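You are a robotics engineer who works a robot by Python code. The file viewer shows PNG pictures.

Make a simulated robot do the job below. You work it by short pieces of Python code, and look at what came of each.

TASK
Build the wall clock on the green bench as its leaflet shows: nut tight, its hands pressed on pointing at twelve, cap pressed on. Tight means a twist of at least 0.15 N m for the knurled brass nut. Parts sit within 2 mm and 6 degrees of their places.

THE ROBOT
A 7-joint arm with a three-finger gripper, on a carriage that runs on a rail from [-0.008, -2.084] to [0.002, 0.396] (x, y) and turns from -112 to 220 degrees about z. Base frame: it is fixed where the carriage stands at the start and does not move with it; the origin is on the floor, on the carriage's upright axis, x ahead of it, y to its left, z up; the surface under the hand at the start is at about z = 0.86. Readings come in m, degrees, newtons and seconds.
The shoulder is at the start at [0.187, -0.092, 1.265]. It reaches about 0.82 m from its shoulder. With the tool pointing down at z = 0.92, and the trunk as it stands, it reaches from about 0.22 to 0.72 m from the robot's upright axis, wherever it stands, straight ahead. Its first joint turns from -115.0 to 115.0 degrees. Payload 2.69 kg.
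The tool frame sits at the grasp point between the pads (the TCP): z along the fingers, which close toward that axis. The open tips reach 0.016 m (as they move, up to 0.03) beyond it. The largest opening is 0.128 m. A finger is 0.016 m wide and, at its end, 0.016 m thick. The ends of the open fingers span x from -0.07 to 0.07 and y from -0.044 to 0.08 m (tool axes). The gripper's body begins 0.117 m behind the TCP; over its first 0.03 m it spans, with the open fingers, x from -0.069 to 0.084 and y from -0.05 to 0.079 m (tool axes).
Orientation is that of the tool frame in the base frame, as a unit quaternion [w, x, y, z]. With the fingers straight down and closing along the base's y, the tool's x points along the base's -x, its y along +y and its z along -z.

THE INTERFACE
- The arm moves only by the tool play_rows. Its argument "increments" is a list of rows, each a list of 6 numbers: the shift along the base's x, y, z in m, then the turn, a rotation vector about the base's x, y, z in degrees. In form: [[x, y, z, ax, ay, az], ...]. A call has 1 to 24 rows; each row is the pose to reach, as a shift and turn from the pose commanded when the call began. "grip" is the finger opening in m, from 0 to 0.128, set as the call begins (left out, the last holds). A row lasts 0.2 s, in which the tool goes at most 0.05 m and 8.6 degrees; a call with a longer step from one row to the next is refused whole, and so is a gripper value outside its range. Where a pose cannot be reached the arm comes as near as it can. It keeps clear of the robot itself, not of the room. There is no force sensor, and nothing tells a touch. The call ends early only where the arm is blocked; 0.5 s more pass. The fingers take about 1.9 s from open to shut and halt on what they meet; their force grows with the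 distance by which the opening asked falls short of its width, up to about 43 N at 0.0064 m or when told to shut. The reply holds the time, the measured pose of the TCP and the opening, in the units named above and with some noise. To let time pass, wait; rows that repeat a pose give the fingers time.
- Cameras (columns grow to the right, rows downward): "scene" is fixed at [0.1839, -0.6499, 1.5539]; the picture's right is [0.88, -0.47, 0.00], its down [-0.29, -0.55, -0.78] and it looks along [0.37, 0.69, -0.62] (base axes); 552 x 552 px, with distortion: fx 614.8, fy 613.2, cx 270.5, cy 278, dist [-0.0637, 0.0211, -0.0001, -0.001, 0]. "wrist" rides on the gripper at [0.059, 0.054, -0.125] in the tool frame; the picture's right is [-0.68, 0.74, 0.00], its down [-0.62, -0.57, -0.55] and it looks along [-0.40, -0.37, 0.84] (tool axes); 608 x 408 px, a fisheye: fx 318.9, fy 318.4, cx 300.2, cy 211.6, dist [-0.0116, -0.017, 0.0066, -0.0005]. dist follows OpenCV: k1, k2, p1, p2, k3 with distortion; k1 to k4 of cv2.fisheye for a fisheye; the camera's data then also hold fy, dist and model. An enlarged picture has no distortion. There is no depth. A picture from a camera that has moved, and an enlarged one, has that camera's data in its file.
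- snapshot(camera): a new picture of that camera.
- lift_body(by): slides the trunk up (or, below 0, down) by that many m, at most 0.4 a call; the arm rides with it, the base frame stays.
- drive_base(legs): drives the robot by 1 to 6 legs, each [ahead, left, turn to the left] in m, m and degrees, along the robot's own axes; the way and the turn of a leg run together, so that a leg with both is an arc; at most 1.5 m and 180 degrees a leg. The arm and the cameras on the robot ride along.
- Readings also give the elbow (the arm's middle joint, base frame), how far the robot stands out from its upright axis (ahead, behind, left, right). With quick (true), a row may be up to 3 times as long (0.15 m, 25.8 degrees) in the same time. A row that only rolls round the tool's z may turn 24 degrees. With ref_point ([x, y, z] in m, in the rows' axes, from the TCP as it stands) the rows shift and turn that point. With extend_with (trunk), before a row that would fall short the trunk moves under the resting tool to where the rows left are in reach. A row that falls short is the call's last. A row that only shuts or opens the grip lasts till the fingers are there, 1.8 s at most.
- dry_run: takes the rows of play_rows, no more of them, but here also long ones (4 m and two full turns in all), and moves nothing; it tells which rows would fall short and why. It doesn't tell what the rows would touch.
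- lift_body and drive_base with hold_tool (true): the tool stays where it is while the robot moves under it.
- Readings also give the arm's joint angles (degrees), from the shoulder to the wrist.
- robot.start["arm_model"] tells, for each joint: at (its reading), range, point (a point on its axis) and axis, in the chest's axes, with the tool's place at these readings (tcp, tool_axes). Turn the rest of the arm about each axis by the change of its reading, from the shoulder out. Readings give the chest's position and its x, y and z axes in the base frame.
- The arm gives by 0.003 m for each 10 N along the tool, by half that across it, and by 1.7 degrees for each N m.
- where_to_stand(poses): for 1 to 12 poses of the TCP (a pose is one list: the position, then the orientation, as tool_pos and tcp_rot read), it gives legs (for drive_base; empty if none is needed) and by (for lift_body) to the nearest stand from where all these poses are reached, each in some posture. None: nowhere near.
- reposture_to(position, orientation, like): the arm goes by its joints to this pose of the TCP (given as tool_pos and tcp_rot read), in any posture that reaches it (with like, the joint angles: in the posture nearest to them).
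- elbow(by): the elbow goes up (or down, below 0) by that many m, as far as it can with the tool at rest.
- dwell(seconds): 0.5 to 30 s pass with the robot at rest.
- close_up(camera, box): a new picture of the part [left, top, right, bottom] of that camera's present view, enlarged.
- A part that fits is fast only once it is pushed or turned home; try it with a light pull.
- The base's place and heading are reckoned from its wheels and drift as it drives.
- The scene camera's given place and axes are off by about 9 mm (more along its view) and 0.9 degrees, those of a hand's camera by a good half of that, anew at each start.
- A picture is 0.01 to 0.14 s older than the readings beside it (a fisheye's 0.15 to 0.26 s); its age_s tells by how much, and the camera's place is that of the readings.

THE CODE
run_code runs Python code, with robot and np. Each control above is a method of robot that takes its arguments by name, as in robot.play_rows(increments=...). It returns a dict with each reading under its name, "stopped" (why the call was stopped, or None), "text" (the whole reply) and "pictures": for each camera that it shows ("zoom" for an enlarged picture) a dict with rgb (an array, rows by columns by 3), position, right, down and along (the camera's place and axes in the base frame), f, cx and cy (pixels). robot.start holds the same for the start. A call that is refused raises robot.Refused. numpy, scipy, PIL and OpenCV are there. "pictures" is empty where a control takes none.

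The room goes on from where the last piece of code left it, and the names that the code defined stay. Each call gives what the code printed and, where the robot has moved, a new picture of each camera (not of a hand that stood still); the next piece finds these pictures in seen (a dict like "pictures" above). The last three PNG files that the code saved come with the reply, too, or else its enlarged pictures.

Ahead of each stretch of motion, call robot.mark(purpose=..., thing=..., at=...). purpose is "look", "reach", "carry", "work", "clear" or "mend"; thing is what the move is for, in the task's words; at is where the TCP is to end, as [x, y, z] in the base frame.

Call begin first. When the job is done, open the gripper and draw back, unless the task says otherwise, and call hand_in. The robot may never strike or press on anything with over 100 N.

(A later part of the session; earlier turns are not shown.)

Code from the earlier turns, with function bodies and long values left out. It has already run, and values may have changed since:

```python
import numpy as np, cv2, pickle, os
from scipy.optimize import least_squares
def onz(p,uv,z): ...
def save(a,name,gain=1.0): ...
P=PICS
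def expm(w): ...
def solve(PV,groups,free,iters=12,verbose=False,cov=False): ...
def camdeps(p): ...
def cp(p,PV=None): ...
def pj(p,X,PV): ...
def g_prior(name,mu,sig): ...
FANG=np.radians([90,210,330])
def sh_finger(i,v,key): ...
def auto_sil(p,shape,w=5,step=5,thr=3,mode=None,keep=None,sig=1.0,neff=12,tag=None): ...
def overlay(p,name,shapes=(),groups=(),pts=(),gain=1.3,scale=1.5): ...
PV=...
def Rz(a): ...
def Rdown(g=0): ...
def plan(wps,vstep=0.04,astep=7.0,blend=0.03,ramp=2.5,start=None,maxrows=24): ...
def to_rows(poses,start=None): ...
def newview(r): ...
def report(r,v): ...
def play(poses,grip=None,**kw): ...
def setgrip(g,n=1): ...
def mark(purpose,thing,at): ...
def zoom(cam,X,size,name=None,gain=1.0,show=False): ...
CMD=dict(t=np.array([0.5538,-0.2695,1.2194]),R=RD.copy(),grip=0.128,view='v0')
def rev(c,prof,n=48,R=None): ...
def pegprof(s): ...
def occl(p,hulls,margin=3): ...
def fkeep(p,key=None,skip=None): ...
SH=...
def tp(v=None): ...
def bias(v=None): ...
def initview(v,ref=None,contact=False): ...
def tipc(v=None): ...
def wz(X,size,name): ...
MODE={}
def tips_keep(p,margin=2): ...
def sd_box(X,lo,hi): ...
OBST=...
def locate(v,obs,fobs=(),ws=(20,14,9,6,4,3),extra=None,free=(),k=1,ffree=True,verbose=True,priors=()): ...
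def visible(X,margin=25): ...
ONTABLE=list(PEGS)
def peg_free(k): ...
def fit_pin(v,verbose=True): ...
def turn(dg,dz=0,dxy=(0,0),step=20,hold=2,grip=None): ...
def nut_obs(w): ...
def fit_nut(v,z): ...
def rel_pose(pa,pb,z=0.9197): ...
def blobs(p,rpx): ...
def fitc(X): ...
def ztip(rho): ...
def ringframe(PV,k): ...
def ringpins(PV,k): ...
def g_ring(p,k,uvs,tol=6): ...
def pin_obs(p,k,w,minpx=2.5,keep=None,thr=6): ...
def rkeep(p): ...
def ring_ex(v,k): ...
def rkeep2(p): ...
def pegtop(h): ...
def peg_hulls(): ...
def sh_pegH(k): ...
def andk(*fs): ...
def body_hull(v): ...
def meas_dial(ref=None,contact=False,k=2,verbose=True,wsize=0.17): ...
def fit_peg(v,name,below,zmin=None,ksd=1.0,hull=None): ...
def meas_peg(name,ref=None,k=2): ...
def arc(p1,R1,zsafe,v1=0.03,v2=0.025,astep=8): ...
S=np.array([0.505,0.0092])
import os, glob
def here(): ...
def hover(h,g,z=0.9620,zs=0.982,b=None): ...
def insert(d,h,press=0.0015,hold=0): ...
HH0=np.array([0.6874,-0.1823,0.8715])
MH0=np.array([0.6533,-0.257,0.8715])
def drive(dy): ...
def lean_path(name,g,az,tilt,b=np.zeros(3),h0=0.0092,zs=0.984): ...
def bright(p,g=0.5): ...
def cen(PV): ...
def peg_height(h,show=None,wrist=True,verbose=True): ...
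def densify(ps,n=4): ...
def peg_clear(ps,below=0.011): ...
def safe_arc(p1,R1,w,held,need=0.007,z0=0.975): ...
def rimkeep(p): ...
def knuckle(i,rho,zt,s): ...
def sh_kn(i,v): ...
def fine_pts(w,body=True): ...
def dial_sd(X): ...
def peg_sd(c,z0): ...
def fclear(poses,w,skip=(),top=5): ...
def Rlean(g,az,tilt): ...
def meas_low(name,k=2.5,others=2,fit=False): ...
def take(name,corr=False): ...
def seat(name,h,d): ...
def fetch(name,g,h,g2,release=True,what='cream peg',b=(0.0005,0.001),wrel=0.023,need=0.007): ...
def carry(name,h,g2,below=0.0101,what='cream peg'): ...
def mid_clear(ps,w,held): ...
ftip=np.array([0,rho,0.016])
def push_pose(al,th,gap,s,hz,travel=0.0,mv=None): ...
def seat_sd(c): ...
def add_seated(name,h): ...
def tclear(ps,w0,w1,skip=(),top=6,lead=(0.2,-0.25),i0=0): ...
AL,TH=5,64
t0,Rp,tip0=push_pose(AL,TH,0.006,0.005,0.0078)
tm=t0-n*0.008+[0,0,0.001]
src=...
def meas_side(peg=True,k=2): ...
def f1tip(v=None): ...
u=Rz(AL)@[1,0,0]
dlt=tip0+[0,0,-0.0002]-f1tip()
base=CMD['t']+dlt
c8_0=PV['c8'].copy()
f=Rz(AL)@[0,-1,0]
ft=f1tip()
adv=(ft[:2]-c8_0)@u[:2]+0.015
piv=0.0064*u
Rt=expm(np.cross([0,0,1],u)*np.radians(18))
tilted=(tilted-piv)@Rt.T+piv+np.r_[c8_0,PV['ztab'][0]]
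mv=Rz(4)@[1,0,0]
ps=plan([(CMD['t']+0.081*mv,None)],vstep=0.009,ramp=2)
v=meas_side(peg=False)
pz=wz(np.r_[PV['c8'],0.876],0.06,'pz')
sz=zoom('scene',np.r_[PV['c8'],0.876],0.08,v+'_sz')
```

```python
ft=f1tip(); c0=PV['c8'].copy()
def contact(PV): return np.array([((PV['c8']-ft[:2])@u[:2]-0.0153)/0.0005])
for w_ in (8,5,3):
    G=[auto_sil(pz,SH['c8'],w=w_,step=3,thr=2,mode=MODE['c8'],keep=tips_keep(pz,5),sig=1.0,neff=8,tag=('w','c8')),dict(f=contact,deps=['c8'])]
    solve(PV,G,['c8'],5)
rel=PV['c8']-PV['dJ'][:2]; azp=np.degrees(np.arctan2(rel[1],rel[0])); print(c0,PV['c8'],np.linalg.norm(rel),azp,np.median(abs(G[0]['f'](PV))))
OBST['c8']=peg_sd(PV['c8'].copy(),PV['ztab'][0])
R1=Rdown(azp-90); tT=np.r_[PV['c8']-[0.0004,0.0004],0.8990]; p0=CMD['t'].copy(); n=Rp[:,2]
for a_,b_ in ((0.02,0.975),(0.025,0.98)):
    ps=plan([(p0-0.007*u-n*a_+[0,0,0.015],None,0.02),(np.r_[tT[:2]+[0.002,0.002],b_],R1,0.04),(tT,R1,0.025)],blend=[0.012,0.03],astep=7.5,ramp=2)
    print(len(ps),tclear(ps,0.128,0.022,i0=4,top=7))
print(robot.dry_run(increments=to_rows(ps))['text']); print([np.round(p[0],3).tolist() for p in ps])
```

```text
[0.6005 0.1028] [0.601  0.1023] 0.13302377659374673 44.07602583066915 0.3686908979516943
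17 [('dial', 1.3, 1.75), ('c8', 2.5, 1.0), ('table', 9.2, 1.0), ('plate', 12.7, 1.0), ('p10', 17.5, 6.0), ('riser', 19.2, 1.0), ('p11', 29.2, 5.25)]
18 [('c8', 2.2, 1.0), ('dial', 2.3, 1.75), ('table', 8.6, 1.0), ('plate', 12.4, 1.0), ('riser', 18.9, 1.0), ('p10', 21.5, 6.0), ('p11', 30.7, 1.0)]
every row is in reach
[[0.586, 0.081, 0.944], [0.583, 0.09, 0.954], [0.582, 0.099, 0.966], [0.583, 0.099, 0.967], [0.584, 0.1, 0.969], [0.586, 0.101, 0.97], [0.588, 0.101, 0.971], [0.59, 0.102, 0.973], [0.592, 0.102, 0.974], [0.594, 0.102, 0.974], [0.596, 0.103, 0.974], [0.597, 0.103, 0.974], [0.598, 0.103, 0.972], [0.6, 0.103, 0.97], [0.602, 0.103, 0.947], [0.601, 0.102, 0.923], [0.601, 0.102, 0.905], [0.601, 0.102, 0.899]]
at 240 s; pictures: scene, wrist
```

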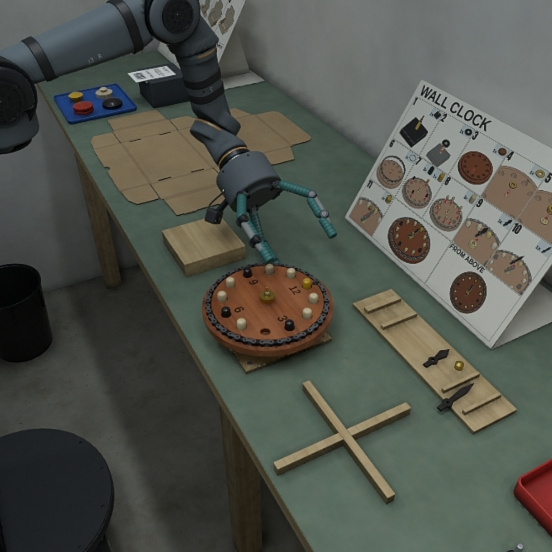

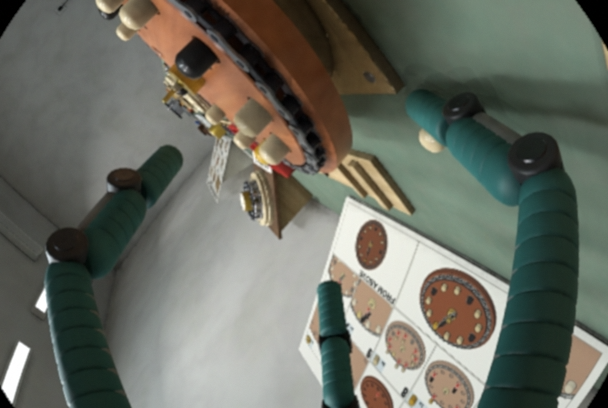

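```python
for a_,up,b_ in ((0.04,0.008,0.98),(0.05,0.006,0.98),(0.05,0.0,0.98)):
    ps=plan([(p0-0.009*u-n*a_+[0,0,up],None,0.035),(np.r_[tT[:2]+[0.002,0.002],b_],R1,0.04),(tT,R1,0.025)],blend=[0.012,0.03],astep=7.5,ramp=1.5)
    print(len(ps),tclear(ps,0.128,0.022,i0=4,top=7,lead=(0.22,-0.25)))
```

```text
17 [('c8', 3.4, 16.75), ('dial', 7.4, 16.75), ('table', 10.0, 16.75), ('riser', 15.2, 1.0), ('plate', 15.7, 16.75), ('p10', 24.3, 5.0), ('p11', 32.5, 16.75)]
17 [('c8', 3.4, 16.75), ('dial', 7.4, 16.75), ('table', 10.0, 16.75), ('riser', 13.9, 1.0), ('plate', 15.7, 16.75), ('p10', 27.1, 1.0), ('p11', 32.5, 16.75)]
17 [('c8', 3.4, 16.75), ('dial', 7.4, 16.75), ('table', 10.0, 16.75), ('riser', 12.3, 1.0), ('plate', 15.7, 16.75), ('p10', 25.2, 1.0), ('p11', 32.5, 16.75)]
at 240 s; pictures: none, as the robot has not moved
```

```python
ps=plan([(p0-0.009*u-n*0.045+[0,0,0.007],None,0.035),(np.r_[tT[:2]+[0.002,0.002],0.98],R1,0.04),(tT,R1,0.022)],blend=[0.012,0.03],astep=7.5,ramp=1.5)
dr=robot.dry_run(increments=to_rows(ps))['text']; assert dr.startswith('every')
mark('reach','cream peg',tT)
play(ps+[ps[-1]]*2,0.023)
v=meas_low('c8'); os.replace('o1.png','o0.png')
e=tipc()-np.r_[PV['c8'][:2],PV['ztab'][0]+0.0092]; print(e*1000)
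```

```text
v137 t=243.6 stop: None cmd [0.6006 0.1019 0.899 ] read-cmd [-1.6  1.4 -0.6] cam-cmd [-2.6  2.5 -0. ] rot [-0.08  0.02  0.29] w 0.0224 q [27.8, -7.1, 58.1, 85.5, -11.0, 42.6, 13.9] chest [0.0006, 0.3278, 1.2239]
v137 tip [0.6007 0.1035 0.8701] bias [0.12 1.77 0.31] [-0.21 -0.07  0.57] | 0:35/0.5 1:35/0.3 2:30/0.3 wrist:34/0.2 all:50/0.2 c8:150/0.7 0:11/3.2
[-0.243   1.2632  1.0867]
at 244 s; pictures: scene, wrist, o0.png
```

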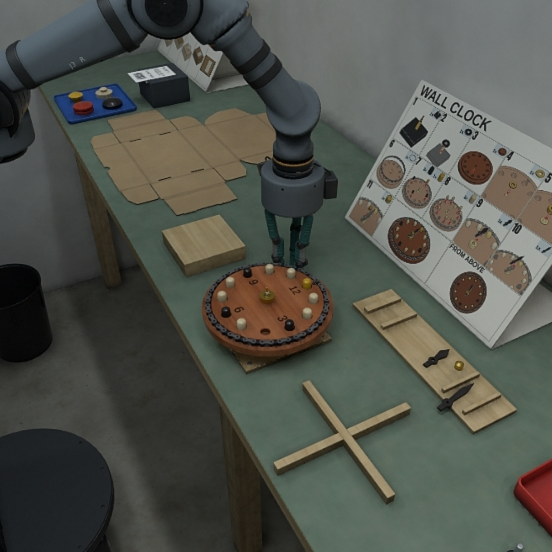

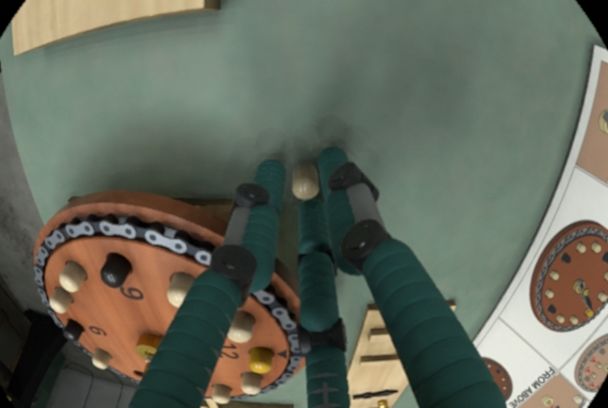

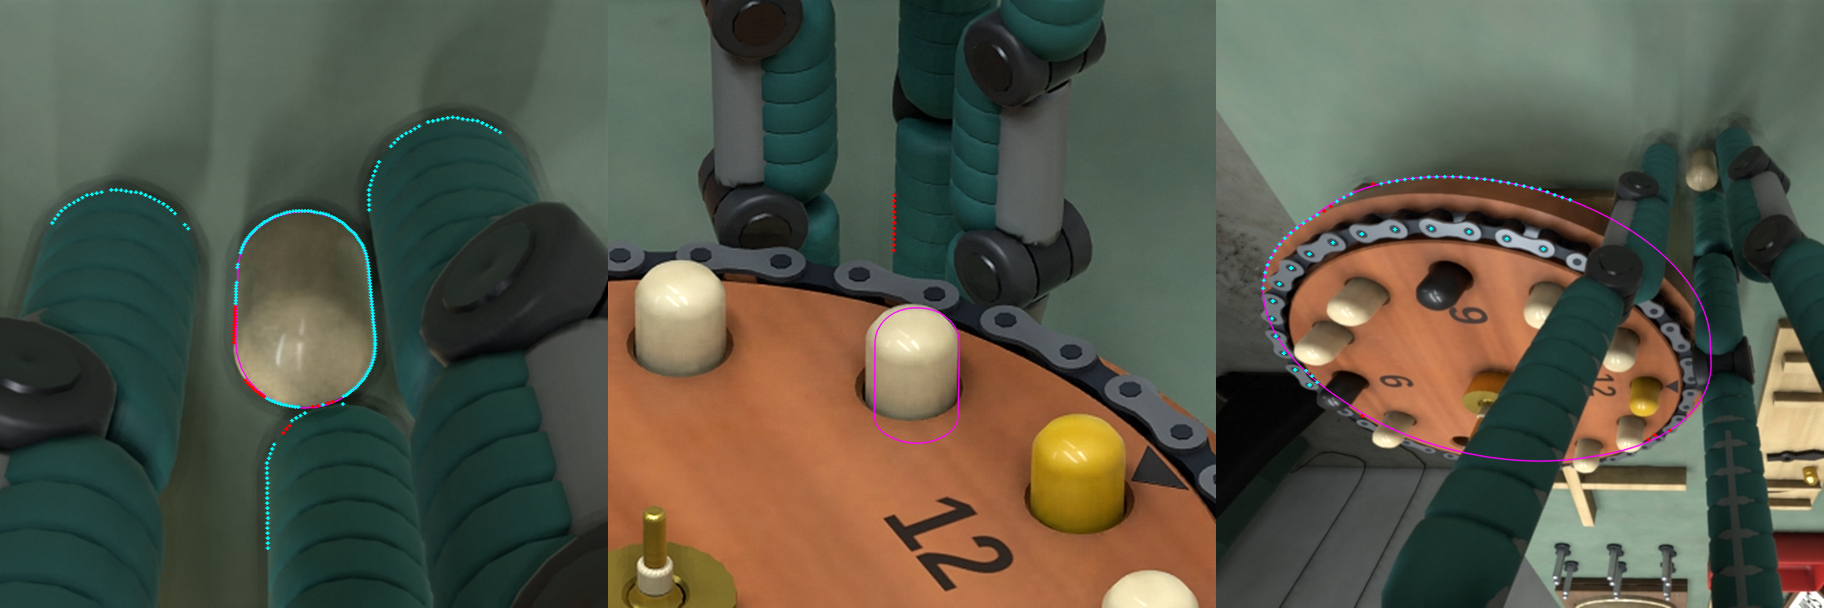

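```python
r=play([(CMD['t']+[0,-0.0008,-0.0009],CMD['R'].copy())]*2,0.0105); ONTABLE.remove('c8'); OBST.pop('c8')
assert 0.0125<r['width']<0.015
d=carry('c8',4,-20,0.0102)
```

```text
v138 t=244.3 stop: None cmd [0.6006 0.1011 0.8981] read-cmd [0.5 0.7 0.7] cam-cmd [-1.4  0.3  1.5] rot [-0.02 -0.04  0.3 ] w 0.0135 q [27.9, -7.0, 58.2, 85.3, -11.0, 42.6, 13.7] chest [0.0006, 0.328, 1.2239]
  arc z 0.995 rows 11 clear 9.9 shaft ends [('p3', 13.0, 0), ('dial', 13.6, 0), ('p5', 16.6, 0)] every row is in reach
v139 t=246.9 stop: None cmd [ 0.4698 -0.0519  0.9625] read-cmd [ 0.4 -0.6 -0.5] cam-cmd [ 0.  -0.3 -0.2] rot [ 0.16 -0.17 -0.12] w 0.0135 q [46.3, -4.8, 45.2, 95.8, -11.7, 45.6, -33.4] chest [0.0006, 0.3278, 1.2239]
v139 tip [ 0.4698 -0.0518  0.9328] bias [-0.04  0.02 -1.42] [ 0.07 -0.04 -0.04] dial [0.5054 0.0097 0.919 ] [0.09 0.   0.02] ring [-0.4  0.8] | 0:40/0.3 2:51/0.4 1:54/0.3 2:51/0.3 scene:74/0.1 wrist:34/0.1 out:86/0.1 all:67/0.1
  peg bottom [ 0.4698 -0.0518  0.923 ] tilt [ 0.6 -0.6] below tips 9.9 sd [0.07 0.07 0.06] wf:49/0.2 sf:31/0.1
peg-hole [-0.12  0.22  3.92] tip-hole [-0.17  0.15 13.79]
at 247 s; pictures: scene, wrist, o1.png
```

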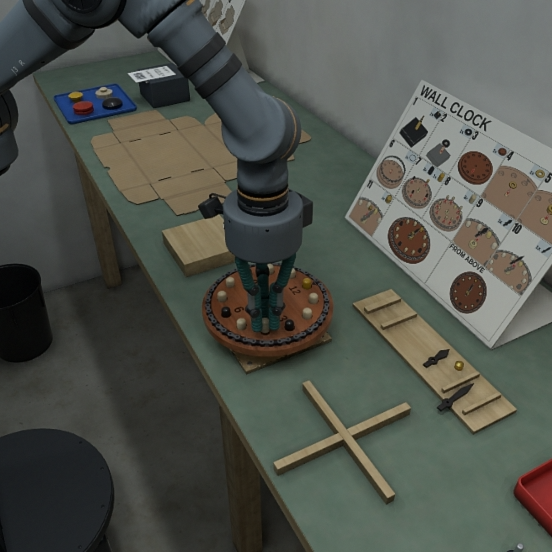

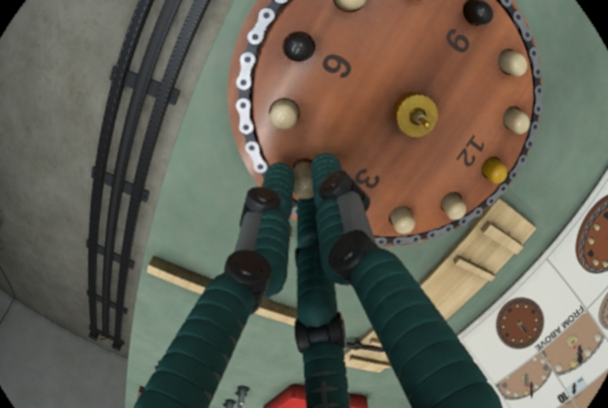

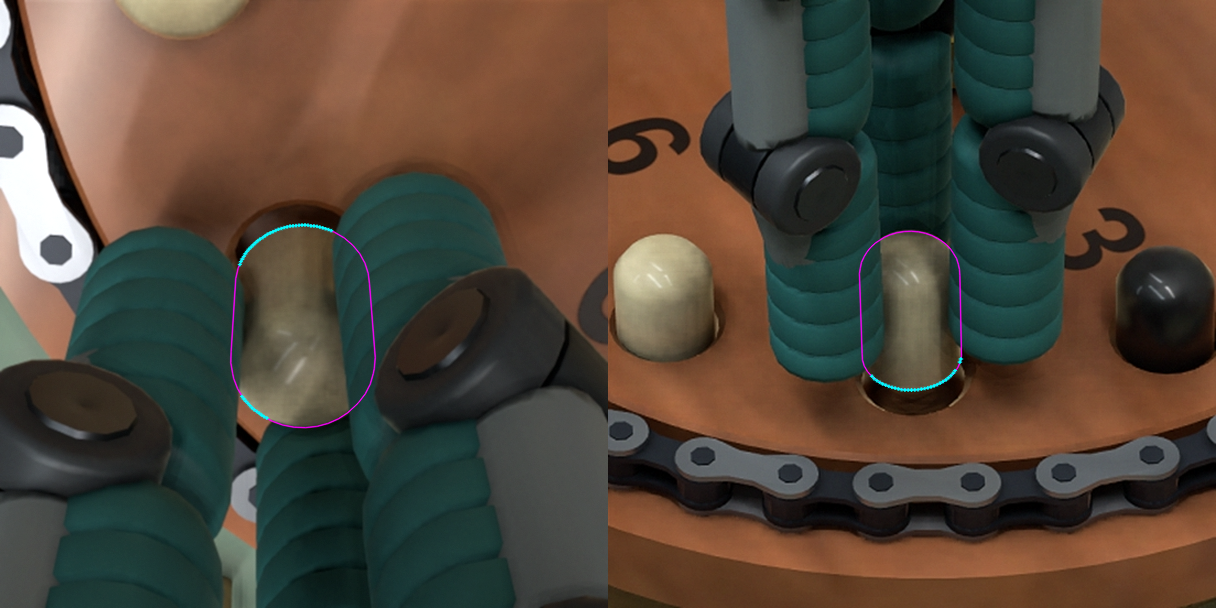

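```python
seat('c8',4,d)
ph=zoom('scene',HH0+[0.012,0,0],0.085,'s_hh'); pm=zoom('scene',MH0+[0.02,0.003,0],0.10,'s_mh')
def big(p,g=0.7,s=2): return cv2.resize(bright(p,g)['rgb'],None,fx=s,fy=s,interpolation=cv2.INTER_CUBIC)
save(big(ph),'a'); save(big(pm),'b'); save(np.hstack([big(P['v80_hh'],0.7,1.3),big(P['v80_mh'],0.7,1.3)]),'c')
```

```text
v140 t=248.0 stop: None cmd [ 0.4699 -0.0521  0.9503] read-cmd [ 0.  -0.7  1.4] cam-cmd [-0.9  0.   1.5] rot [ 0.08 -0.29 -0.11] w 0.0135 q [46.2, -4.6, 46.8, 96.0, -11.2, 43.4, -32.8] chest [0.0004, 0.3281, 1.224]
v140 tip [ 0.4698 -0.0523  0.9221] bias [-0.07 -0.24  0.04] [0.2  0.16 0.01] dial [0.5054 0.0095 0.919 ] [0.18 0.01 0.01] ring [-0.3  0.7] | 0:40/0.4 2:52/0.3 1:53/0.3 2:51/0.3 scene:72/0.1 wrist:34/0.1 out:86/0.1 all:62/0.1
  seated bottom 0.9123
at 248 s; pictures: scene, wrist, a.png, b.png, c.png
```

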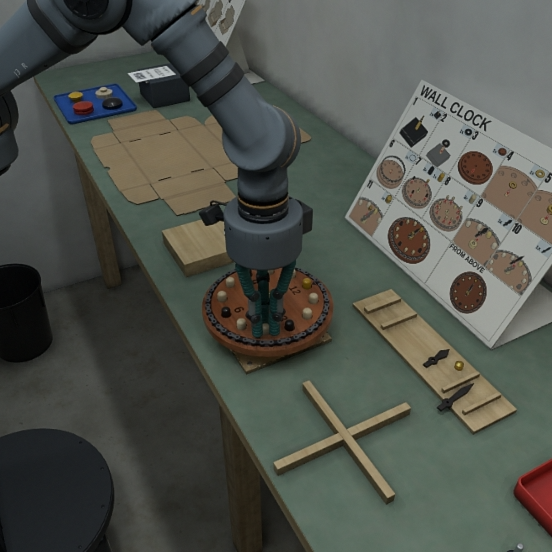

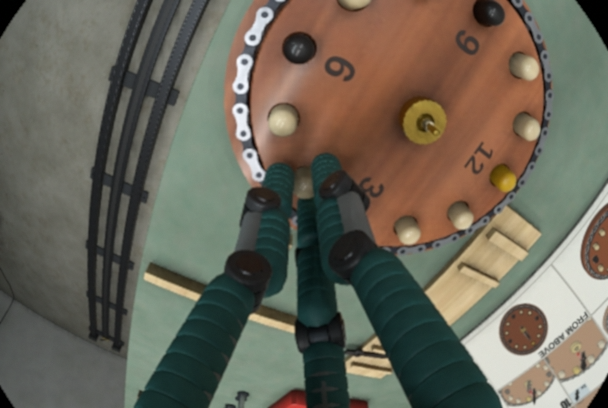

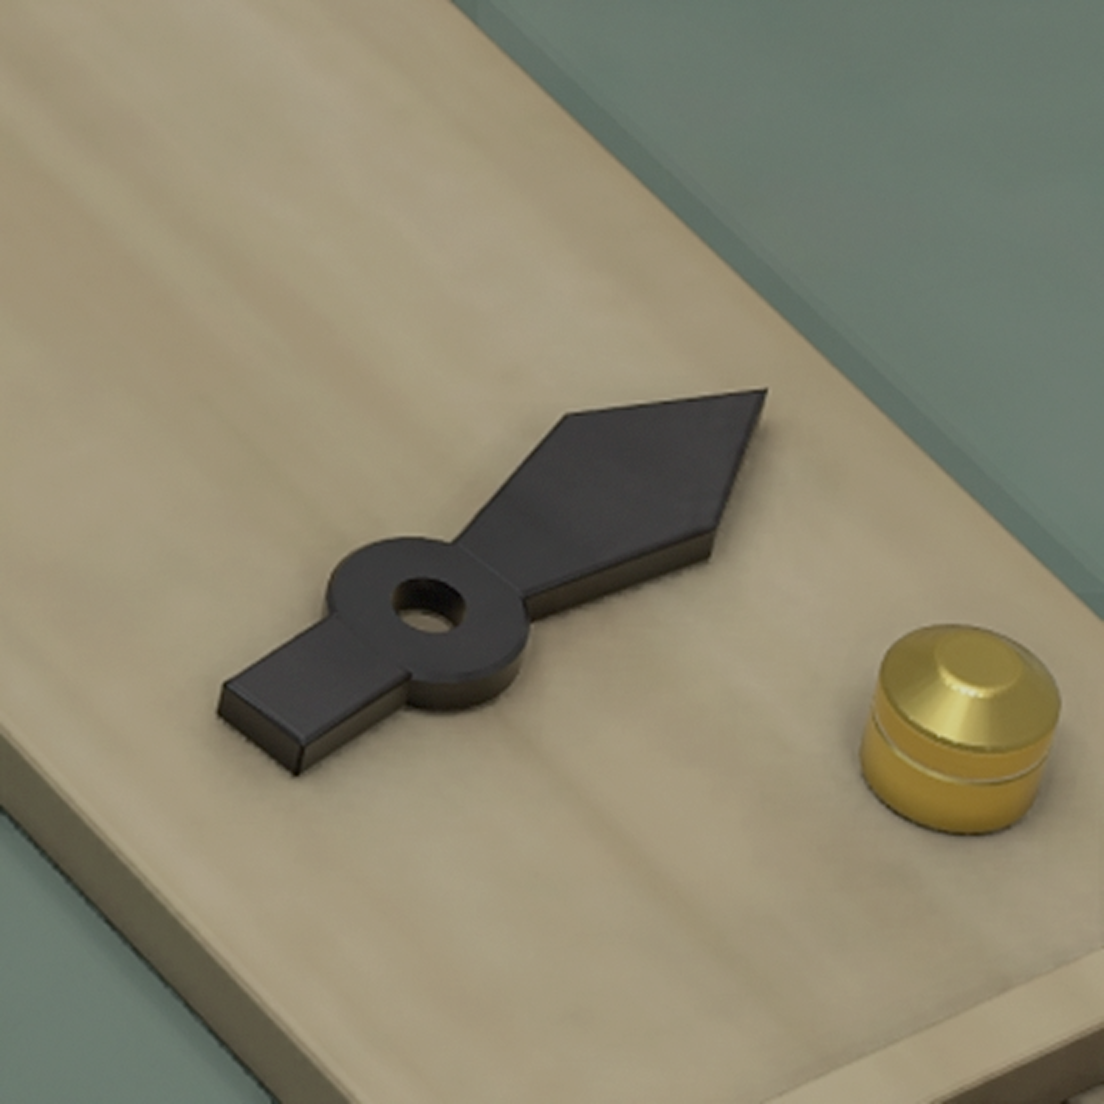

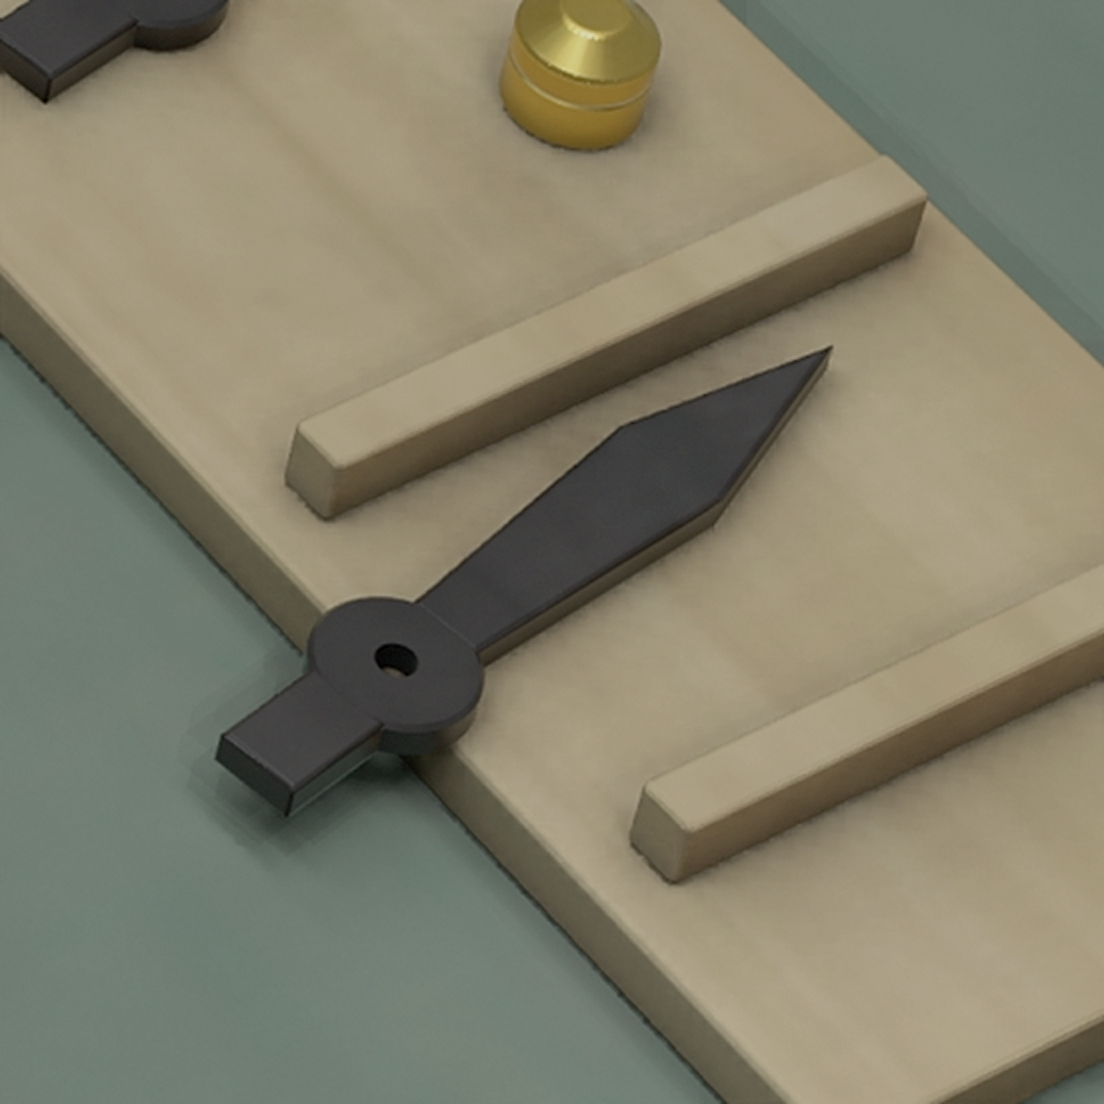

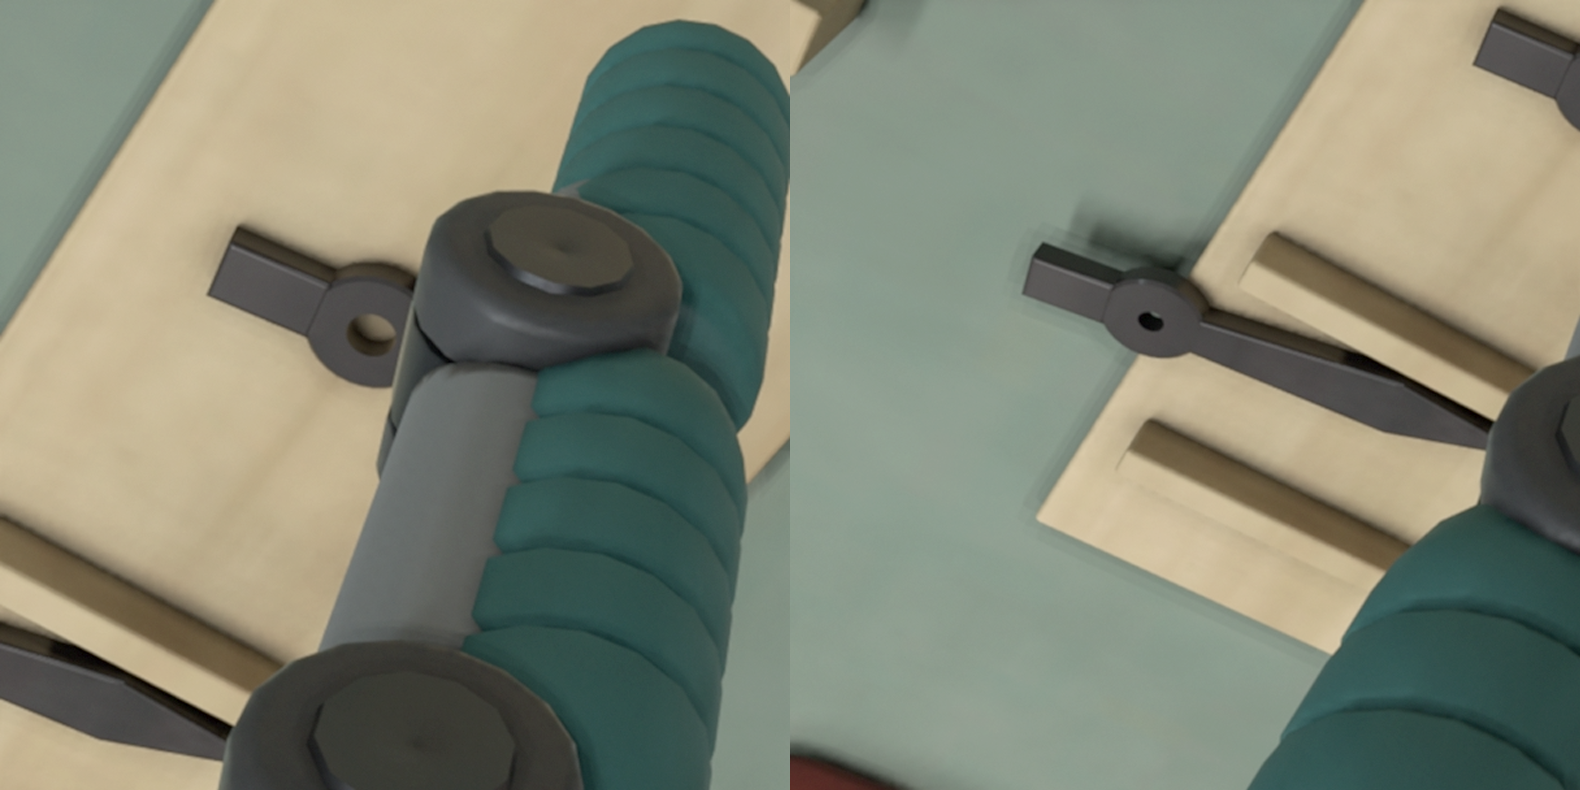

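```python
src='''
def hframe(PV,k):
    d=PV[k]; return expm([d[4],d[5],0])@expm([0,0,d[3]]), d[:3]
def hparts(s):
    Rh,rh,wt,Lt,wn,wb,Lb,L,T=s; xn=np.sqrt(max(Rh**2-wn**2,1e-8)); xt=np.sqrt(max(Rh**2-wt**2,1e-8))
    a=np.linspace(0,2*np.pi,60,endpoint=False)
    return {'tail':np.array([[-Lt,wt],[-Lt,-wt],[-xt,-wt],[-xt,wt]]),'hub':np.c_[Rh*np.cos(a),Rh*np.sin(a)],
            'blade':np.array([[xn,wn],[xn,-wn],[Lb,-wb],[L,-0.0002],[L,0.0002],[Lb,wb]]),'hole':np.c_[rh*np.cos(a),rh*np.sin(a)]}
def sh_hand(k,sk,part):
    def fn(PV):
        R,t=hframe(PV,k); s=PV[sk]; Q=hparts(s)[part]; X=np.c_[Q,np.zeros(len(Q))]
        if part!='hole': X=np.vstack([X,X-[0,0,s[8]]])
        return X@R.T+t
    return fn,[k,sk]
def hand_shapes(k,sk): return [sh_hand(k,sk,p_) for p_ in ('tail','hub','blade','hole')]
def hand_obs(p,k,sk,w,keep=None,sig=1.0,neff=10,mode=(0.6,0.6,0.5),hole=True,thr=2):
    G=[]; parts=('tail','hub','blade')
    for a in parts:
        oth=occl(p,[sh_hand(k,sk,b)[0](PV) for b in parts if b!=a],max(3,w*0.5))
        G.append(auto_sil(p,sh_hand(k,sk,a),w=w,step=4,thr=thr,mode=mode,keep=andk(oth,keep) if keep else oth,sig=sig,neff=neff,tag=(p['cam'],p['cam'][0]+a)))
    G=[g for g in G if g]
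    for g in G: g['c']=max(1.5,w/3)
    return G
def hpt(k,sk,name,side,bottom=False):
    def fn(PV):
        Rh,rh,wt,Lt,wn,wb,Lb,L,T=PV[sk]; R,t=hframe(PV,k)
        xy={'tip':(L,0),'wide':(Lb,side*wb),'neck':(np.sqrt(max(Rh**2-wn**2,1e-8)),side*wn),'tail':(-Lt,side*wt),'junc':(-np.sqrt(max(Rh**2-wt**2,1e-8)),side*wt),'hole':(0,0)}[name]
        return R@[xy[0],xy[1],-T*bottom]+t
    return fn
def g_hpt(p,k,sk,spec,uv,scale,sig=1.5):
    fn=hpt(k,sk,*spec); uv=(np.array(uv,float)+.5)/scale-.5
    return dict(f=lambda PV:(pj(p,fn(PV),PV)-uv)/sig,deps=list(dict.fromkeys(camdeps(p)+[k,sk])),c=3,tag=('hp',spec))
'''
open('lib9.py','w').write(src); exec(src)
PV['hh']=np.array([0.6874,-0.1823,0.8715,0,0,0.]); PV['mh']=np.array([0.6533,-0.257,0.8715,0.16,0,0.])
PV['hS']=np.array([0.0075,0.0027,0.004,0.019,0.004,0.008,0.026,0.040,0.004]); PV['mS']=np.array([0.0075,0.0018,0.004,0.019,0.0035,0.0055,0.038,0.059,0.004])
Hs=[(('tip',0),(767,390)),(('wide',1),(566,415)),(('wide',-1),(713,529)),(('wide',-1,1),(708,556)),(('neck',1),(455,541)),(('neck',-1),(526,600)),(('tail',1),(224,684)),(('tail',-1),(303,742)),(('tail',-1,1),(296,773)),(('tail',1,1),(217,712)),(('junc',1),(330,615)),(('junc',-1),(412,674)),(('hole',0),(429,605))]
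Ms=[(('tip',0),(832,347)),(('wide',1),(620,429)),(('wide',-1),(721,499)),(('wide',-1,1),(714,524)),(('neck',1),(415,602)),(('neck',-1),(478,651)),(('tail',1),(221,738)),(('tail',-1),(293,789)),(('tail',-1,1),(287,815)),(('tail',1,1),(215,760)),(('junc',1),(305,676)),(('junc',-1),(384,724)),(('hole',0),(396,660))]
Hw=[(('tail',-1),(208,293)),(('tail',1,1),(240,226)),(('hole',0),(371,334))]
Mw=[(('tail',-1),(233,293)),(('tail',1,1),(253,243)),(('hole',0),(360,320)),(('wide',-1),(593,432))]
GH=[g_hpt(ph,'hh','hS',a,b,2) for a,b in Hs]+[g_hpt(P['v80_hh'],'hh','hS',a,b,1.3) for a,b in Hw]
GM=[g_hpt(pm,'mh','mS',a,b,2) for a,b in Ms]+[g_hpt(P['v80_mh'],'mh','mS',a,b,1.3) for a,b in Mw]
def flat(k): return dict(f=lambda PV:PV[k][4:]/0.001,deps=[k])
solve(PV,GH+GM+[flat('hh'),flat('mh'),g_prior('hS',PV['hS'].copy(),[0.01]*9),g_prior('mS',PV['mS'].copy(),[0.01]*9)],['hh','mh','hS','mS'],10)
for w_ in (5,3):
    E=hand_obs(ph,'hh','hS',w_)+hand_obs(pm,'mh','mS',w_)+hand_obs(P['v80_hh'],'hh','hS',w_,keep=fkeep(P['v80_hh']))+hand_obs(P['v80_mh'],'mh','mS',w_,keep=fkeep(P['v80_mh']))
    c,sd=solve(PV,GH+GM+E+[flat('hh'),flat('mh'),g_prior('hS',PV['hS'].copy(),[0.01]*9),g_prior('mS',PV['mS'].copy(),[0.01]*9)],['hh','mh','hS','mS'],6,cov=True)
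for k in ('hh','mh'): print(k,PV[k][:3],np.degrees(PV[k][3]).round(2),(sd[k][:3]*1000).round(2))
print((PV['hS']*1000).round(2),(PV['mS']*1000).round(2))
save(np.hstack([overlay(ph,None,hand_shapes('hh','hS'),E,gain=1.5,scale=1.4),overlay(pm,None,hand_shapes('mh','mS'),E,gain=1.5,scale=1.4)]),'a')
save(np.hstack([overlay(P['v80_hh'],None,hand_shapes('hh','hS'),E,gain=1.2,scale=1.3),overlay(P['v80_mh'],None,hand_shapes('mh','mS'),E,gain=1.2,scale=1.3)]),'b')
zt=PV['mh'][2]-PV['mS'][8]; print('tray top',zt)
U=lambda a:(np.array(a,float)+.5)/2-.5
print('rail A bottom',onz(cp(pm),U([(285,482),(325,519),(912,250)]),zt)); print('rail B bottom',onz(cp(pm),U([(629,840),(674,883),(1100,668)]),zt))
for zz in (0.0075,0.008): print('rail tops',onz(cp(pm),U([(299,424),(338,469),(928,198),(885,155),(646,782),(690,831)]),zt+zz))
print('tray edge',onz(cp(pm),U([(0,270),(320,612),(450,757),(780,1100)]),zt))
```

```text
hh [ 0.6884 -0.1819  0.8704] 8.83 [0.07 0.03 0.08]
mh [ 0.6544 -0.2565  0.8698] 9.52 [0.08 0.04 0.07]
[ 7.39  2.7   3.96 17.93  3.59  7.4  23.46 37.64  3.6 ] [ 7.4   1.8   3.89 17.97  3.55  5.5  36.74 58.83  3.34]
tray top 0.8664970097068065
rail A bottom [[ 0.6615 -0.2342  0.8665]
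 [ 0.6619 -0.2391  0.8665]
 [ 0.7295 -0.2395  0.8665]]
rail B bottom [[ 0.6615 -0.2791  0.8665]
 [ 0.6618 -0.2845  0.8665]
 [ 0.7103 -0.2839  0.8665]]
rail tops [[ 0.6617 -0.234   0.874 ]
 [ 0.6613 -0.2396  0.874 ]
 [ 0.7291 -0.2398  0.874 ]
 [ 0.7293 -0.234   0.874 ]
 [ 0.6617 -0.279   0.874 ]
 [ 0.6615 -0.2847  0.874 ]]
rail tops [[ 0.6613 -0.2343  0.8745]
 [ 0.6609 -0.2399  0.8745]
 [ 0.7287 -0.2401  0.8745]
 [ 0.7289 -0.2343  0.8745]
 [ 0.6614 -0.2792  0.8745]
 [ 0.6611 -0.285   0.8745]]
tray edge [[ 0.655  -0.2025  0.8665]
 [ 0.6546 -0.2472  0.8665]
 [ 0.654  -0.265   0.8665]
 [ 0.6543 -0.306   0.8665]]
at 248 s; pictures: a.png, b.png
```

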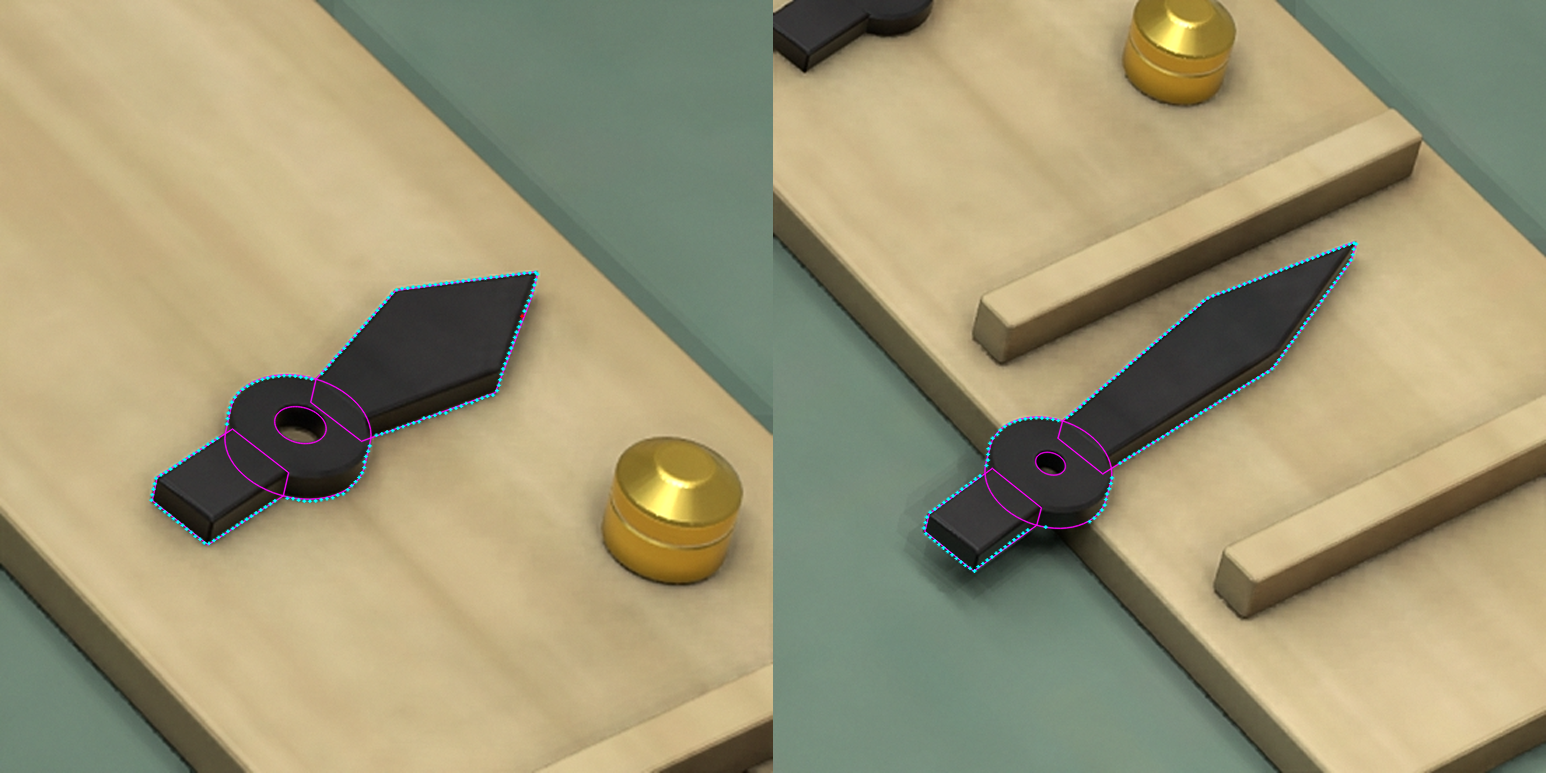

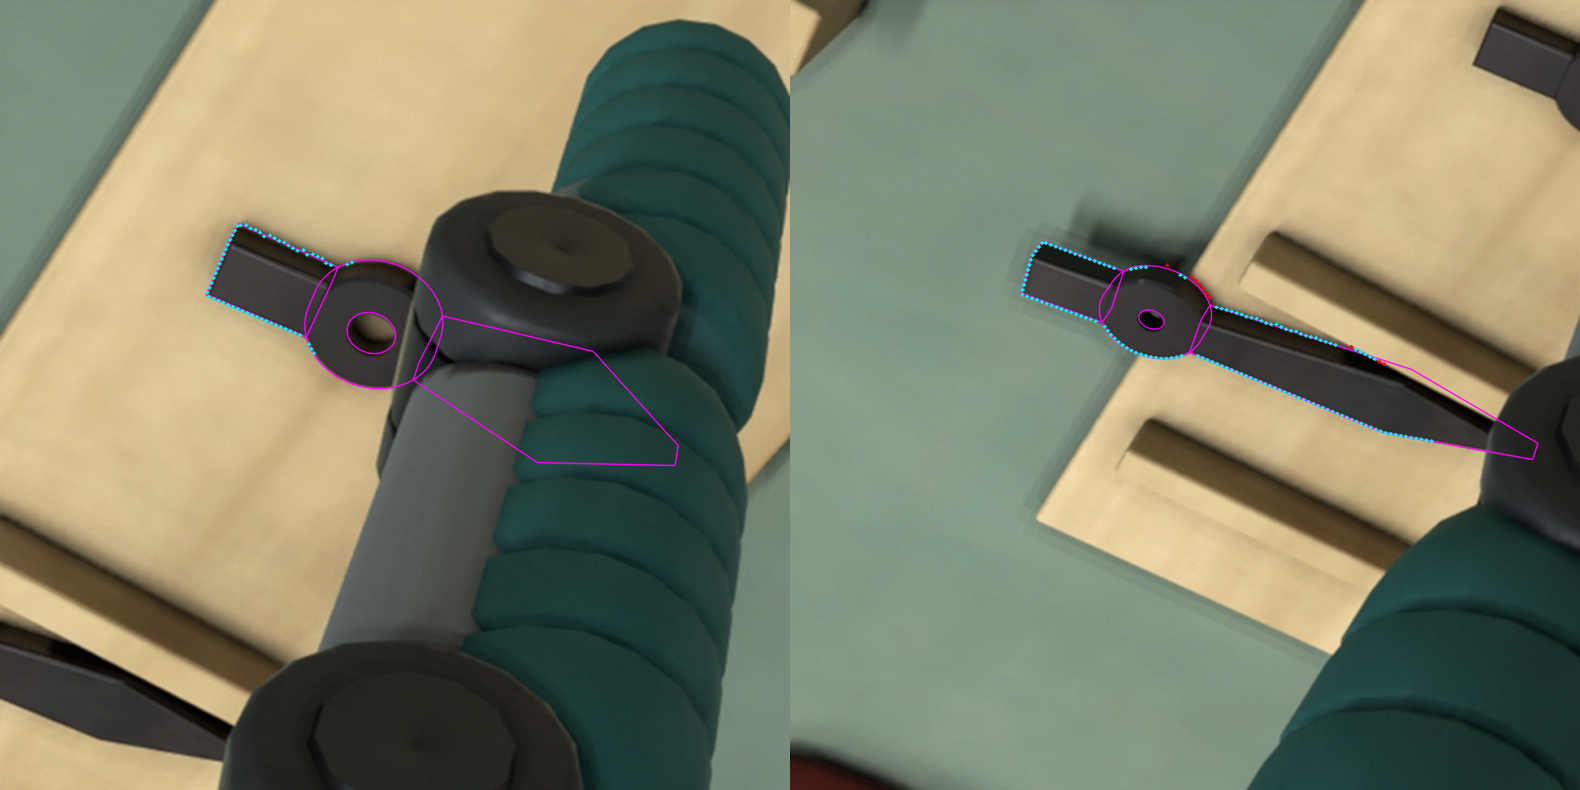

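```python
src='''
def poly_sd(Q,X):
    """signed distance of 2D points to a convex polygon"""
    from scipy.spatial import ConvexHull
    H=Q[ConvexHull(Q).vertices]; A=H; B=np.roll(H,-1,0); E=B-A
    t=np.clip(((X[:,None]-A)*E).sum(-1)/(E*E).sum(-1),0,1); D=np.linalg.norm(X[:,None]-(A+t[...,None]*E),axis=-1).min(1)
    ins=((E[:,0]*(X[:,None,1]-A[:,1])-E[:,1]*(X[:,None,0]-A[:,0]))>0).all(1)
    return np.where(ins,-D,D)
def hand_sd2(s,X):
    Pp=hparts(s); return np.min([poly_sd(Pp[k],X) for k in ('tail','hub','blade')],0)
def hand_sd(k,sk):
    R,t=hframe(PV,k); t=t.copy(); s=PV[sk].copy()
    def f(X):
        L=(X-t)@R; near=np.linalg.norm(L,axis=1)<0.09; out=np.linalg.norm(L,axis=1)-0.06
        if near.any():
            a=hand_sd2(s,L[near,:2]); b=np.maximum(L[near,2],-s[8]-L[near,2])
            out[near]=np.hypot(np.maximum(a,0),np.maximum(b,0))+np.minimum(np.maximum(a,b),0)
        return out
    return f
def fing2(c,g,rho): a=np.radians(np.array([90,210,330])+g); return np.asarray(c)+rho*np.c_[np.cos(a),np.sin(a)]
def grasp2(s,cx):
    f=lambda x:hand_sd2(s,fing2([cx,x[0]],x[1],x[2]))-0.008
    r=least_squares(f,[-0.003,0,0.0185],x_scale=[0.001,2,0.001]); return r.x
'''
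open('lib9.py','a').write(src); exec(src)
ZT=0.8667
OBST['tray']=lambda X:sd_box(X,[0.6545,-0.32,0.85],[0.736,-0.025,ZT])
OBST['railA']=lambda X:sd_box(X,[0.6615,-0.2395,0.85],[0.7295,-0.234,0.8742])
OBST['railB']=lambda X:sd_box(X,[0.6615,-0.2846,0.85],[0.7295,-0.279,0.8742])
OBST['cap']=lambda X,c=PV['cap'].copy():np.maximum(np.hypot(X[:,0]-c[0],X[:,1]-c[1])-0.0064,X[:,2]-0.880)
OBST['hh']=hand_sd('hh','hS'); OBST['mh']=hand_sd('mh','mS')
for k,sk in (('hh','hS'),('mh','mS')):
    for cx in (-0.002,-0.001,0,0.001,0.002):
        cy,g,rho_=grasp2(PV[sk],cx); F=fing2([cx,cy],g,rho_)
        R,t=hframe(PV,k); out=[]
        for wo,sh in ((0.027,-0.0005),(0.029,-0.001)):
            c=R@[cx,cy+sh,0]+t; gam=np.degrees(PV[k][3])+g
            pose=[(np.r_[c[:2],ZT+0.0003+ztip(wo/2+0.008)],Rdown(gam))]
            out.append((wo,((hand_sd2(PV[sk],fing2([cx,cy+sh],g,wo/2+0.008))-0.008)*1000).round(1).tolist(),fclear(pose,wo,skip=(k,'tray','table'),top=2)))
        print(k,'cx',cx,'cy %.4f g %.1f w %.4f'%(cy,g,2*rho_-0.016),'F x',(F[:,0]*1000).round(1),out)
```

```text
hh cx -0.002 cy -0.0033 g -2.6 w 0.0214 F x [ -1.1 -18.6  13.7] [(0.027, [2.3, 2.3, 1.4], [('cap', 3.7, 0), ('railA', 27.4, 0)]), (0.029, [2.8, 3.5, 2.3], [('cap', 2.5, 0), ('railA', 26.3, 0)])]
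hh cx -0.001 cy -0.0034 g -3.0 w 0.0216 F x [ -0.  -17.8  14.8] [(0.027, [2.2, 2.0, 1.4], [('cap', 3.3, 0), ('railA', 27.6, 0)]), (0.029, [2.7, 3.1, 2.3], [('cap', 2.2, 0), ('railA', 26.5, 0)])]
hh cx 0 cy -0.0035 g -3.4 w 0.0217 F x [  1.1 -16.9  15.8] [(0.027, [2.1, 1.8, 1.4], [('cap', 3.0, 0), ('railA', 27.8, 0)]), (0.029, [2.6, 2.8, 2.3], [('cap', 1.9, 0), ('railA', 26.7, 0)])]
hh cx 0.001 cy -0.0036 g -3.7 w 0.0217 F x [  2.2 -15.9  16.7] [(0.027, [2.1, 1.7, 1.4], [('cap', 2.7, 0), ('railA', 27.9, 0)]), (0.029, [2.6, 2.7, 2.3], [('cap', 1.6, 0), ('railA', 26.8, 0)])]
hh cx 0.002 cy -0.0037 g -4.1 w 0.0216 F x [  3.3 -14.9  17.6] [(0.027, [2.2, 1.7, 1.5], [('cap', 2.4, 0), ('railA', 28.0, 0)]), (0.029, [2.7, 2.6, 2.3], [('cap', 1.2, 0), ('railA', 27.0, 0)])]
mh cx -0.002 cy -0.0029 g -0.3 w 0.0203 F x [ -1.9 -17.8  13.7] [(0.027, [2.8, 2.5, 2.0], [('railB', 3.3, 0), ('railA', 4.0, 0)]), (0.029, [3.3, 3.7, 2.9], [('railB', 2.5, 0), ('railA', 4.1, 0)])]
mh cx -0.001 cy -0.0029 g -0.4 w 0.0205 F x [ -0.9 -16.9  14.7] [(0.027, [2.8, 2.3, 2.0], [('railA', 3.0, 0), ('railB', 3.5, 0)]), (0.029, [3.3, 3.4, 2.9], [('railB', 2.6, 0), ('railA', 3.1, 0)])]
mh cx 0 cy -0.0029 g -0.5 w 0.0206 F x [  0.2 -15.9  15.8] [(0.027, [2.7, 2.1, 1.9], [('railA', 2.0, 0), ('railB', 3.6, 0)]), (0.029, [3.2, 3.2, 2.9], [('railA', 2.0, 0), ('railB', 2.7, 0)])]
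mh cx 0.001 cy -0.0029 g -0.6 w 0.0205 F x [  1.2 -14.9  16.7] [(0.027, [2.7, 2.1, 2.0], [('railA', 0.9, 0), ('railB', 3.7, 0)]), (0.029, [3.2, 3.1, 2.9], [('railA', 1.0, 0), ('railB', 2.8, 0)])]
mh cx 0.002 cy -0.0030 g -0.7 w 0.0204 F x [  2.2 -13.9  17.7] [(0.027, [2.8, 2.1, 2.0], [('railA', -0.1, 0), ('railB', 3.7, 0)]), (0.029, [3.3, 3.1, 2.9], [('railA', -0.0, 0), ('railB', 2.9, 0)])]
at 248 s; pictures: none, as the robot has not moved
```

```python
p0=CMD['t'].copy(); tw=np.array([0.535,-0.095,0.995])
mark('clear','peg in its hole',tw); setgrip(0.023)
ps=plan([(np.r_[p0[:2],0.985],None,0.025),(tw,Rdown(-5),0.04)],blend=0.016,ramp=1.5)
c=tclear(ps,0.023,0.023,i0=4); dr=robot.dry_run(increments=to_rows(ps))['text']; print(len(ps),c,dr); assert dr.startswith('every') and c[0][1]>3
mark('reach','hour hand',np.r_[PV['hh'][:2],0.8965])
play(ps)
r=robot.drive_base(legs=[[0.0,-0.448,0.0]],hold_tool=True); print(r['text'])
r=dict(r); r['pictures']={}; v=newview(r); report(r,v)
```

```text
v141 t=248.8 stop: None cmd [ 0.4699 -0.0521  0.9503] read-cmd [ 0.9 -0.8 -1. ] cam-cmd [-0.8  0.7 -0. ] rot [-0.09 -0.18  0.16] w 0.0229 q [46.2, -4.7, 46.8, 96.1, -11.2, 43.2, -33.0] chest [0.0007, 0.3279, 1.2239]
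5 [('p4', 7.1, 1.0), ('p3', 10.6, 1.0), ('dial', 14.3, 1.0), ('p5', 17.9, 1.0), ('puck', 28.5, 1.0), ('nut', 32.2, 1.0)] every row is in reach
v142 t=250.2 stop: None cmd [ 0.535 -0.095  0.995] read-cmd [-0.4  0.4 -3.5] cam-cmd [-0.5  1.4 -1.8] rot [0.33 0.03 0.18] w 0.0229 q [45.8, -5.4, 56.1, 62.8, -20.0, 72.3, -55.7] chest [0.0007, 0.3277, 1.2239]
time_s: 259.4
tool_pos: [0.535, -0.0853, 0.9934]
tcp_rot: [0.0, 0.042, 0.999, 0.001]
width: 0.0229
joint angles: [15.1, -26.7, 30.9, 117.2, -9.2, 37.0, 6.7]
elbow: [0.3839, -0.1181, 1.453]
trunk travel left (down, up): [-0.841, 0.149]
robot x, y, heading: [-0.0008, -0.1138, 0.4]
stands out: [0.606, 0.218, 0.719, 2.182]
chest position: [-0.0002, -0.113, 1.2231]
chest axes: [[1.0, 0.0009, 0.0], [-0.0009, 1.0, 0.0004], [0.0, -0.0004, 1.0]]
v143 t=259.4 stop: None cmd [ 0.535 -0.095  0.995] read-cmd [ 0.   9.7 -1.6] cam-cmd [-1.9  8.4 -2.6] rot [ 0.21 -0.2   0.26] w 0.0229 q [15.1, -26.7, 30.9, 117.2, -9.2, 37.0, 6.7] chest [-0.0002, -0.113, 1.2231]
at 259 s; pictures: scene, wrist
```

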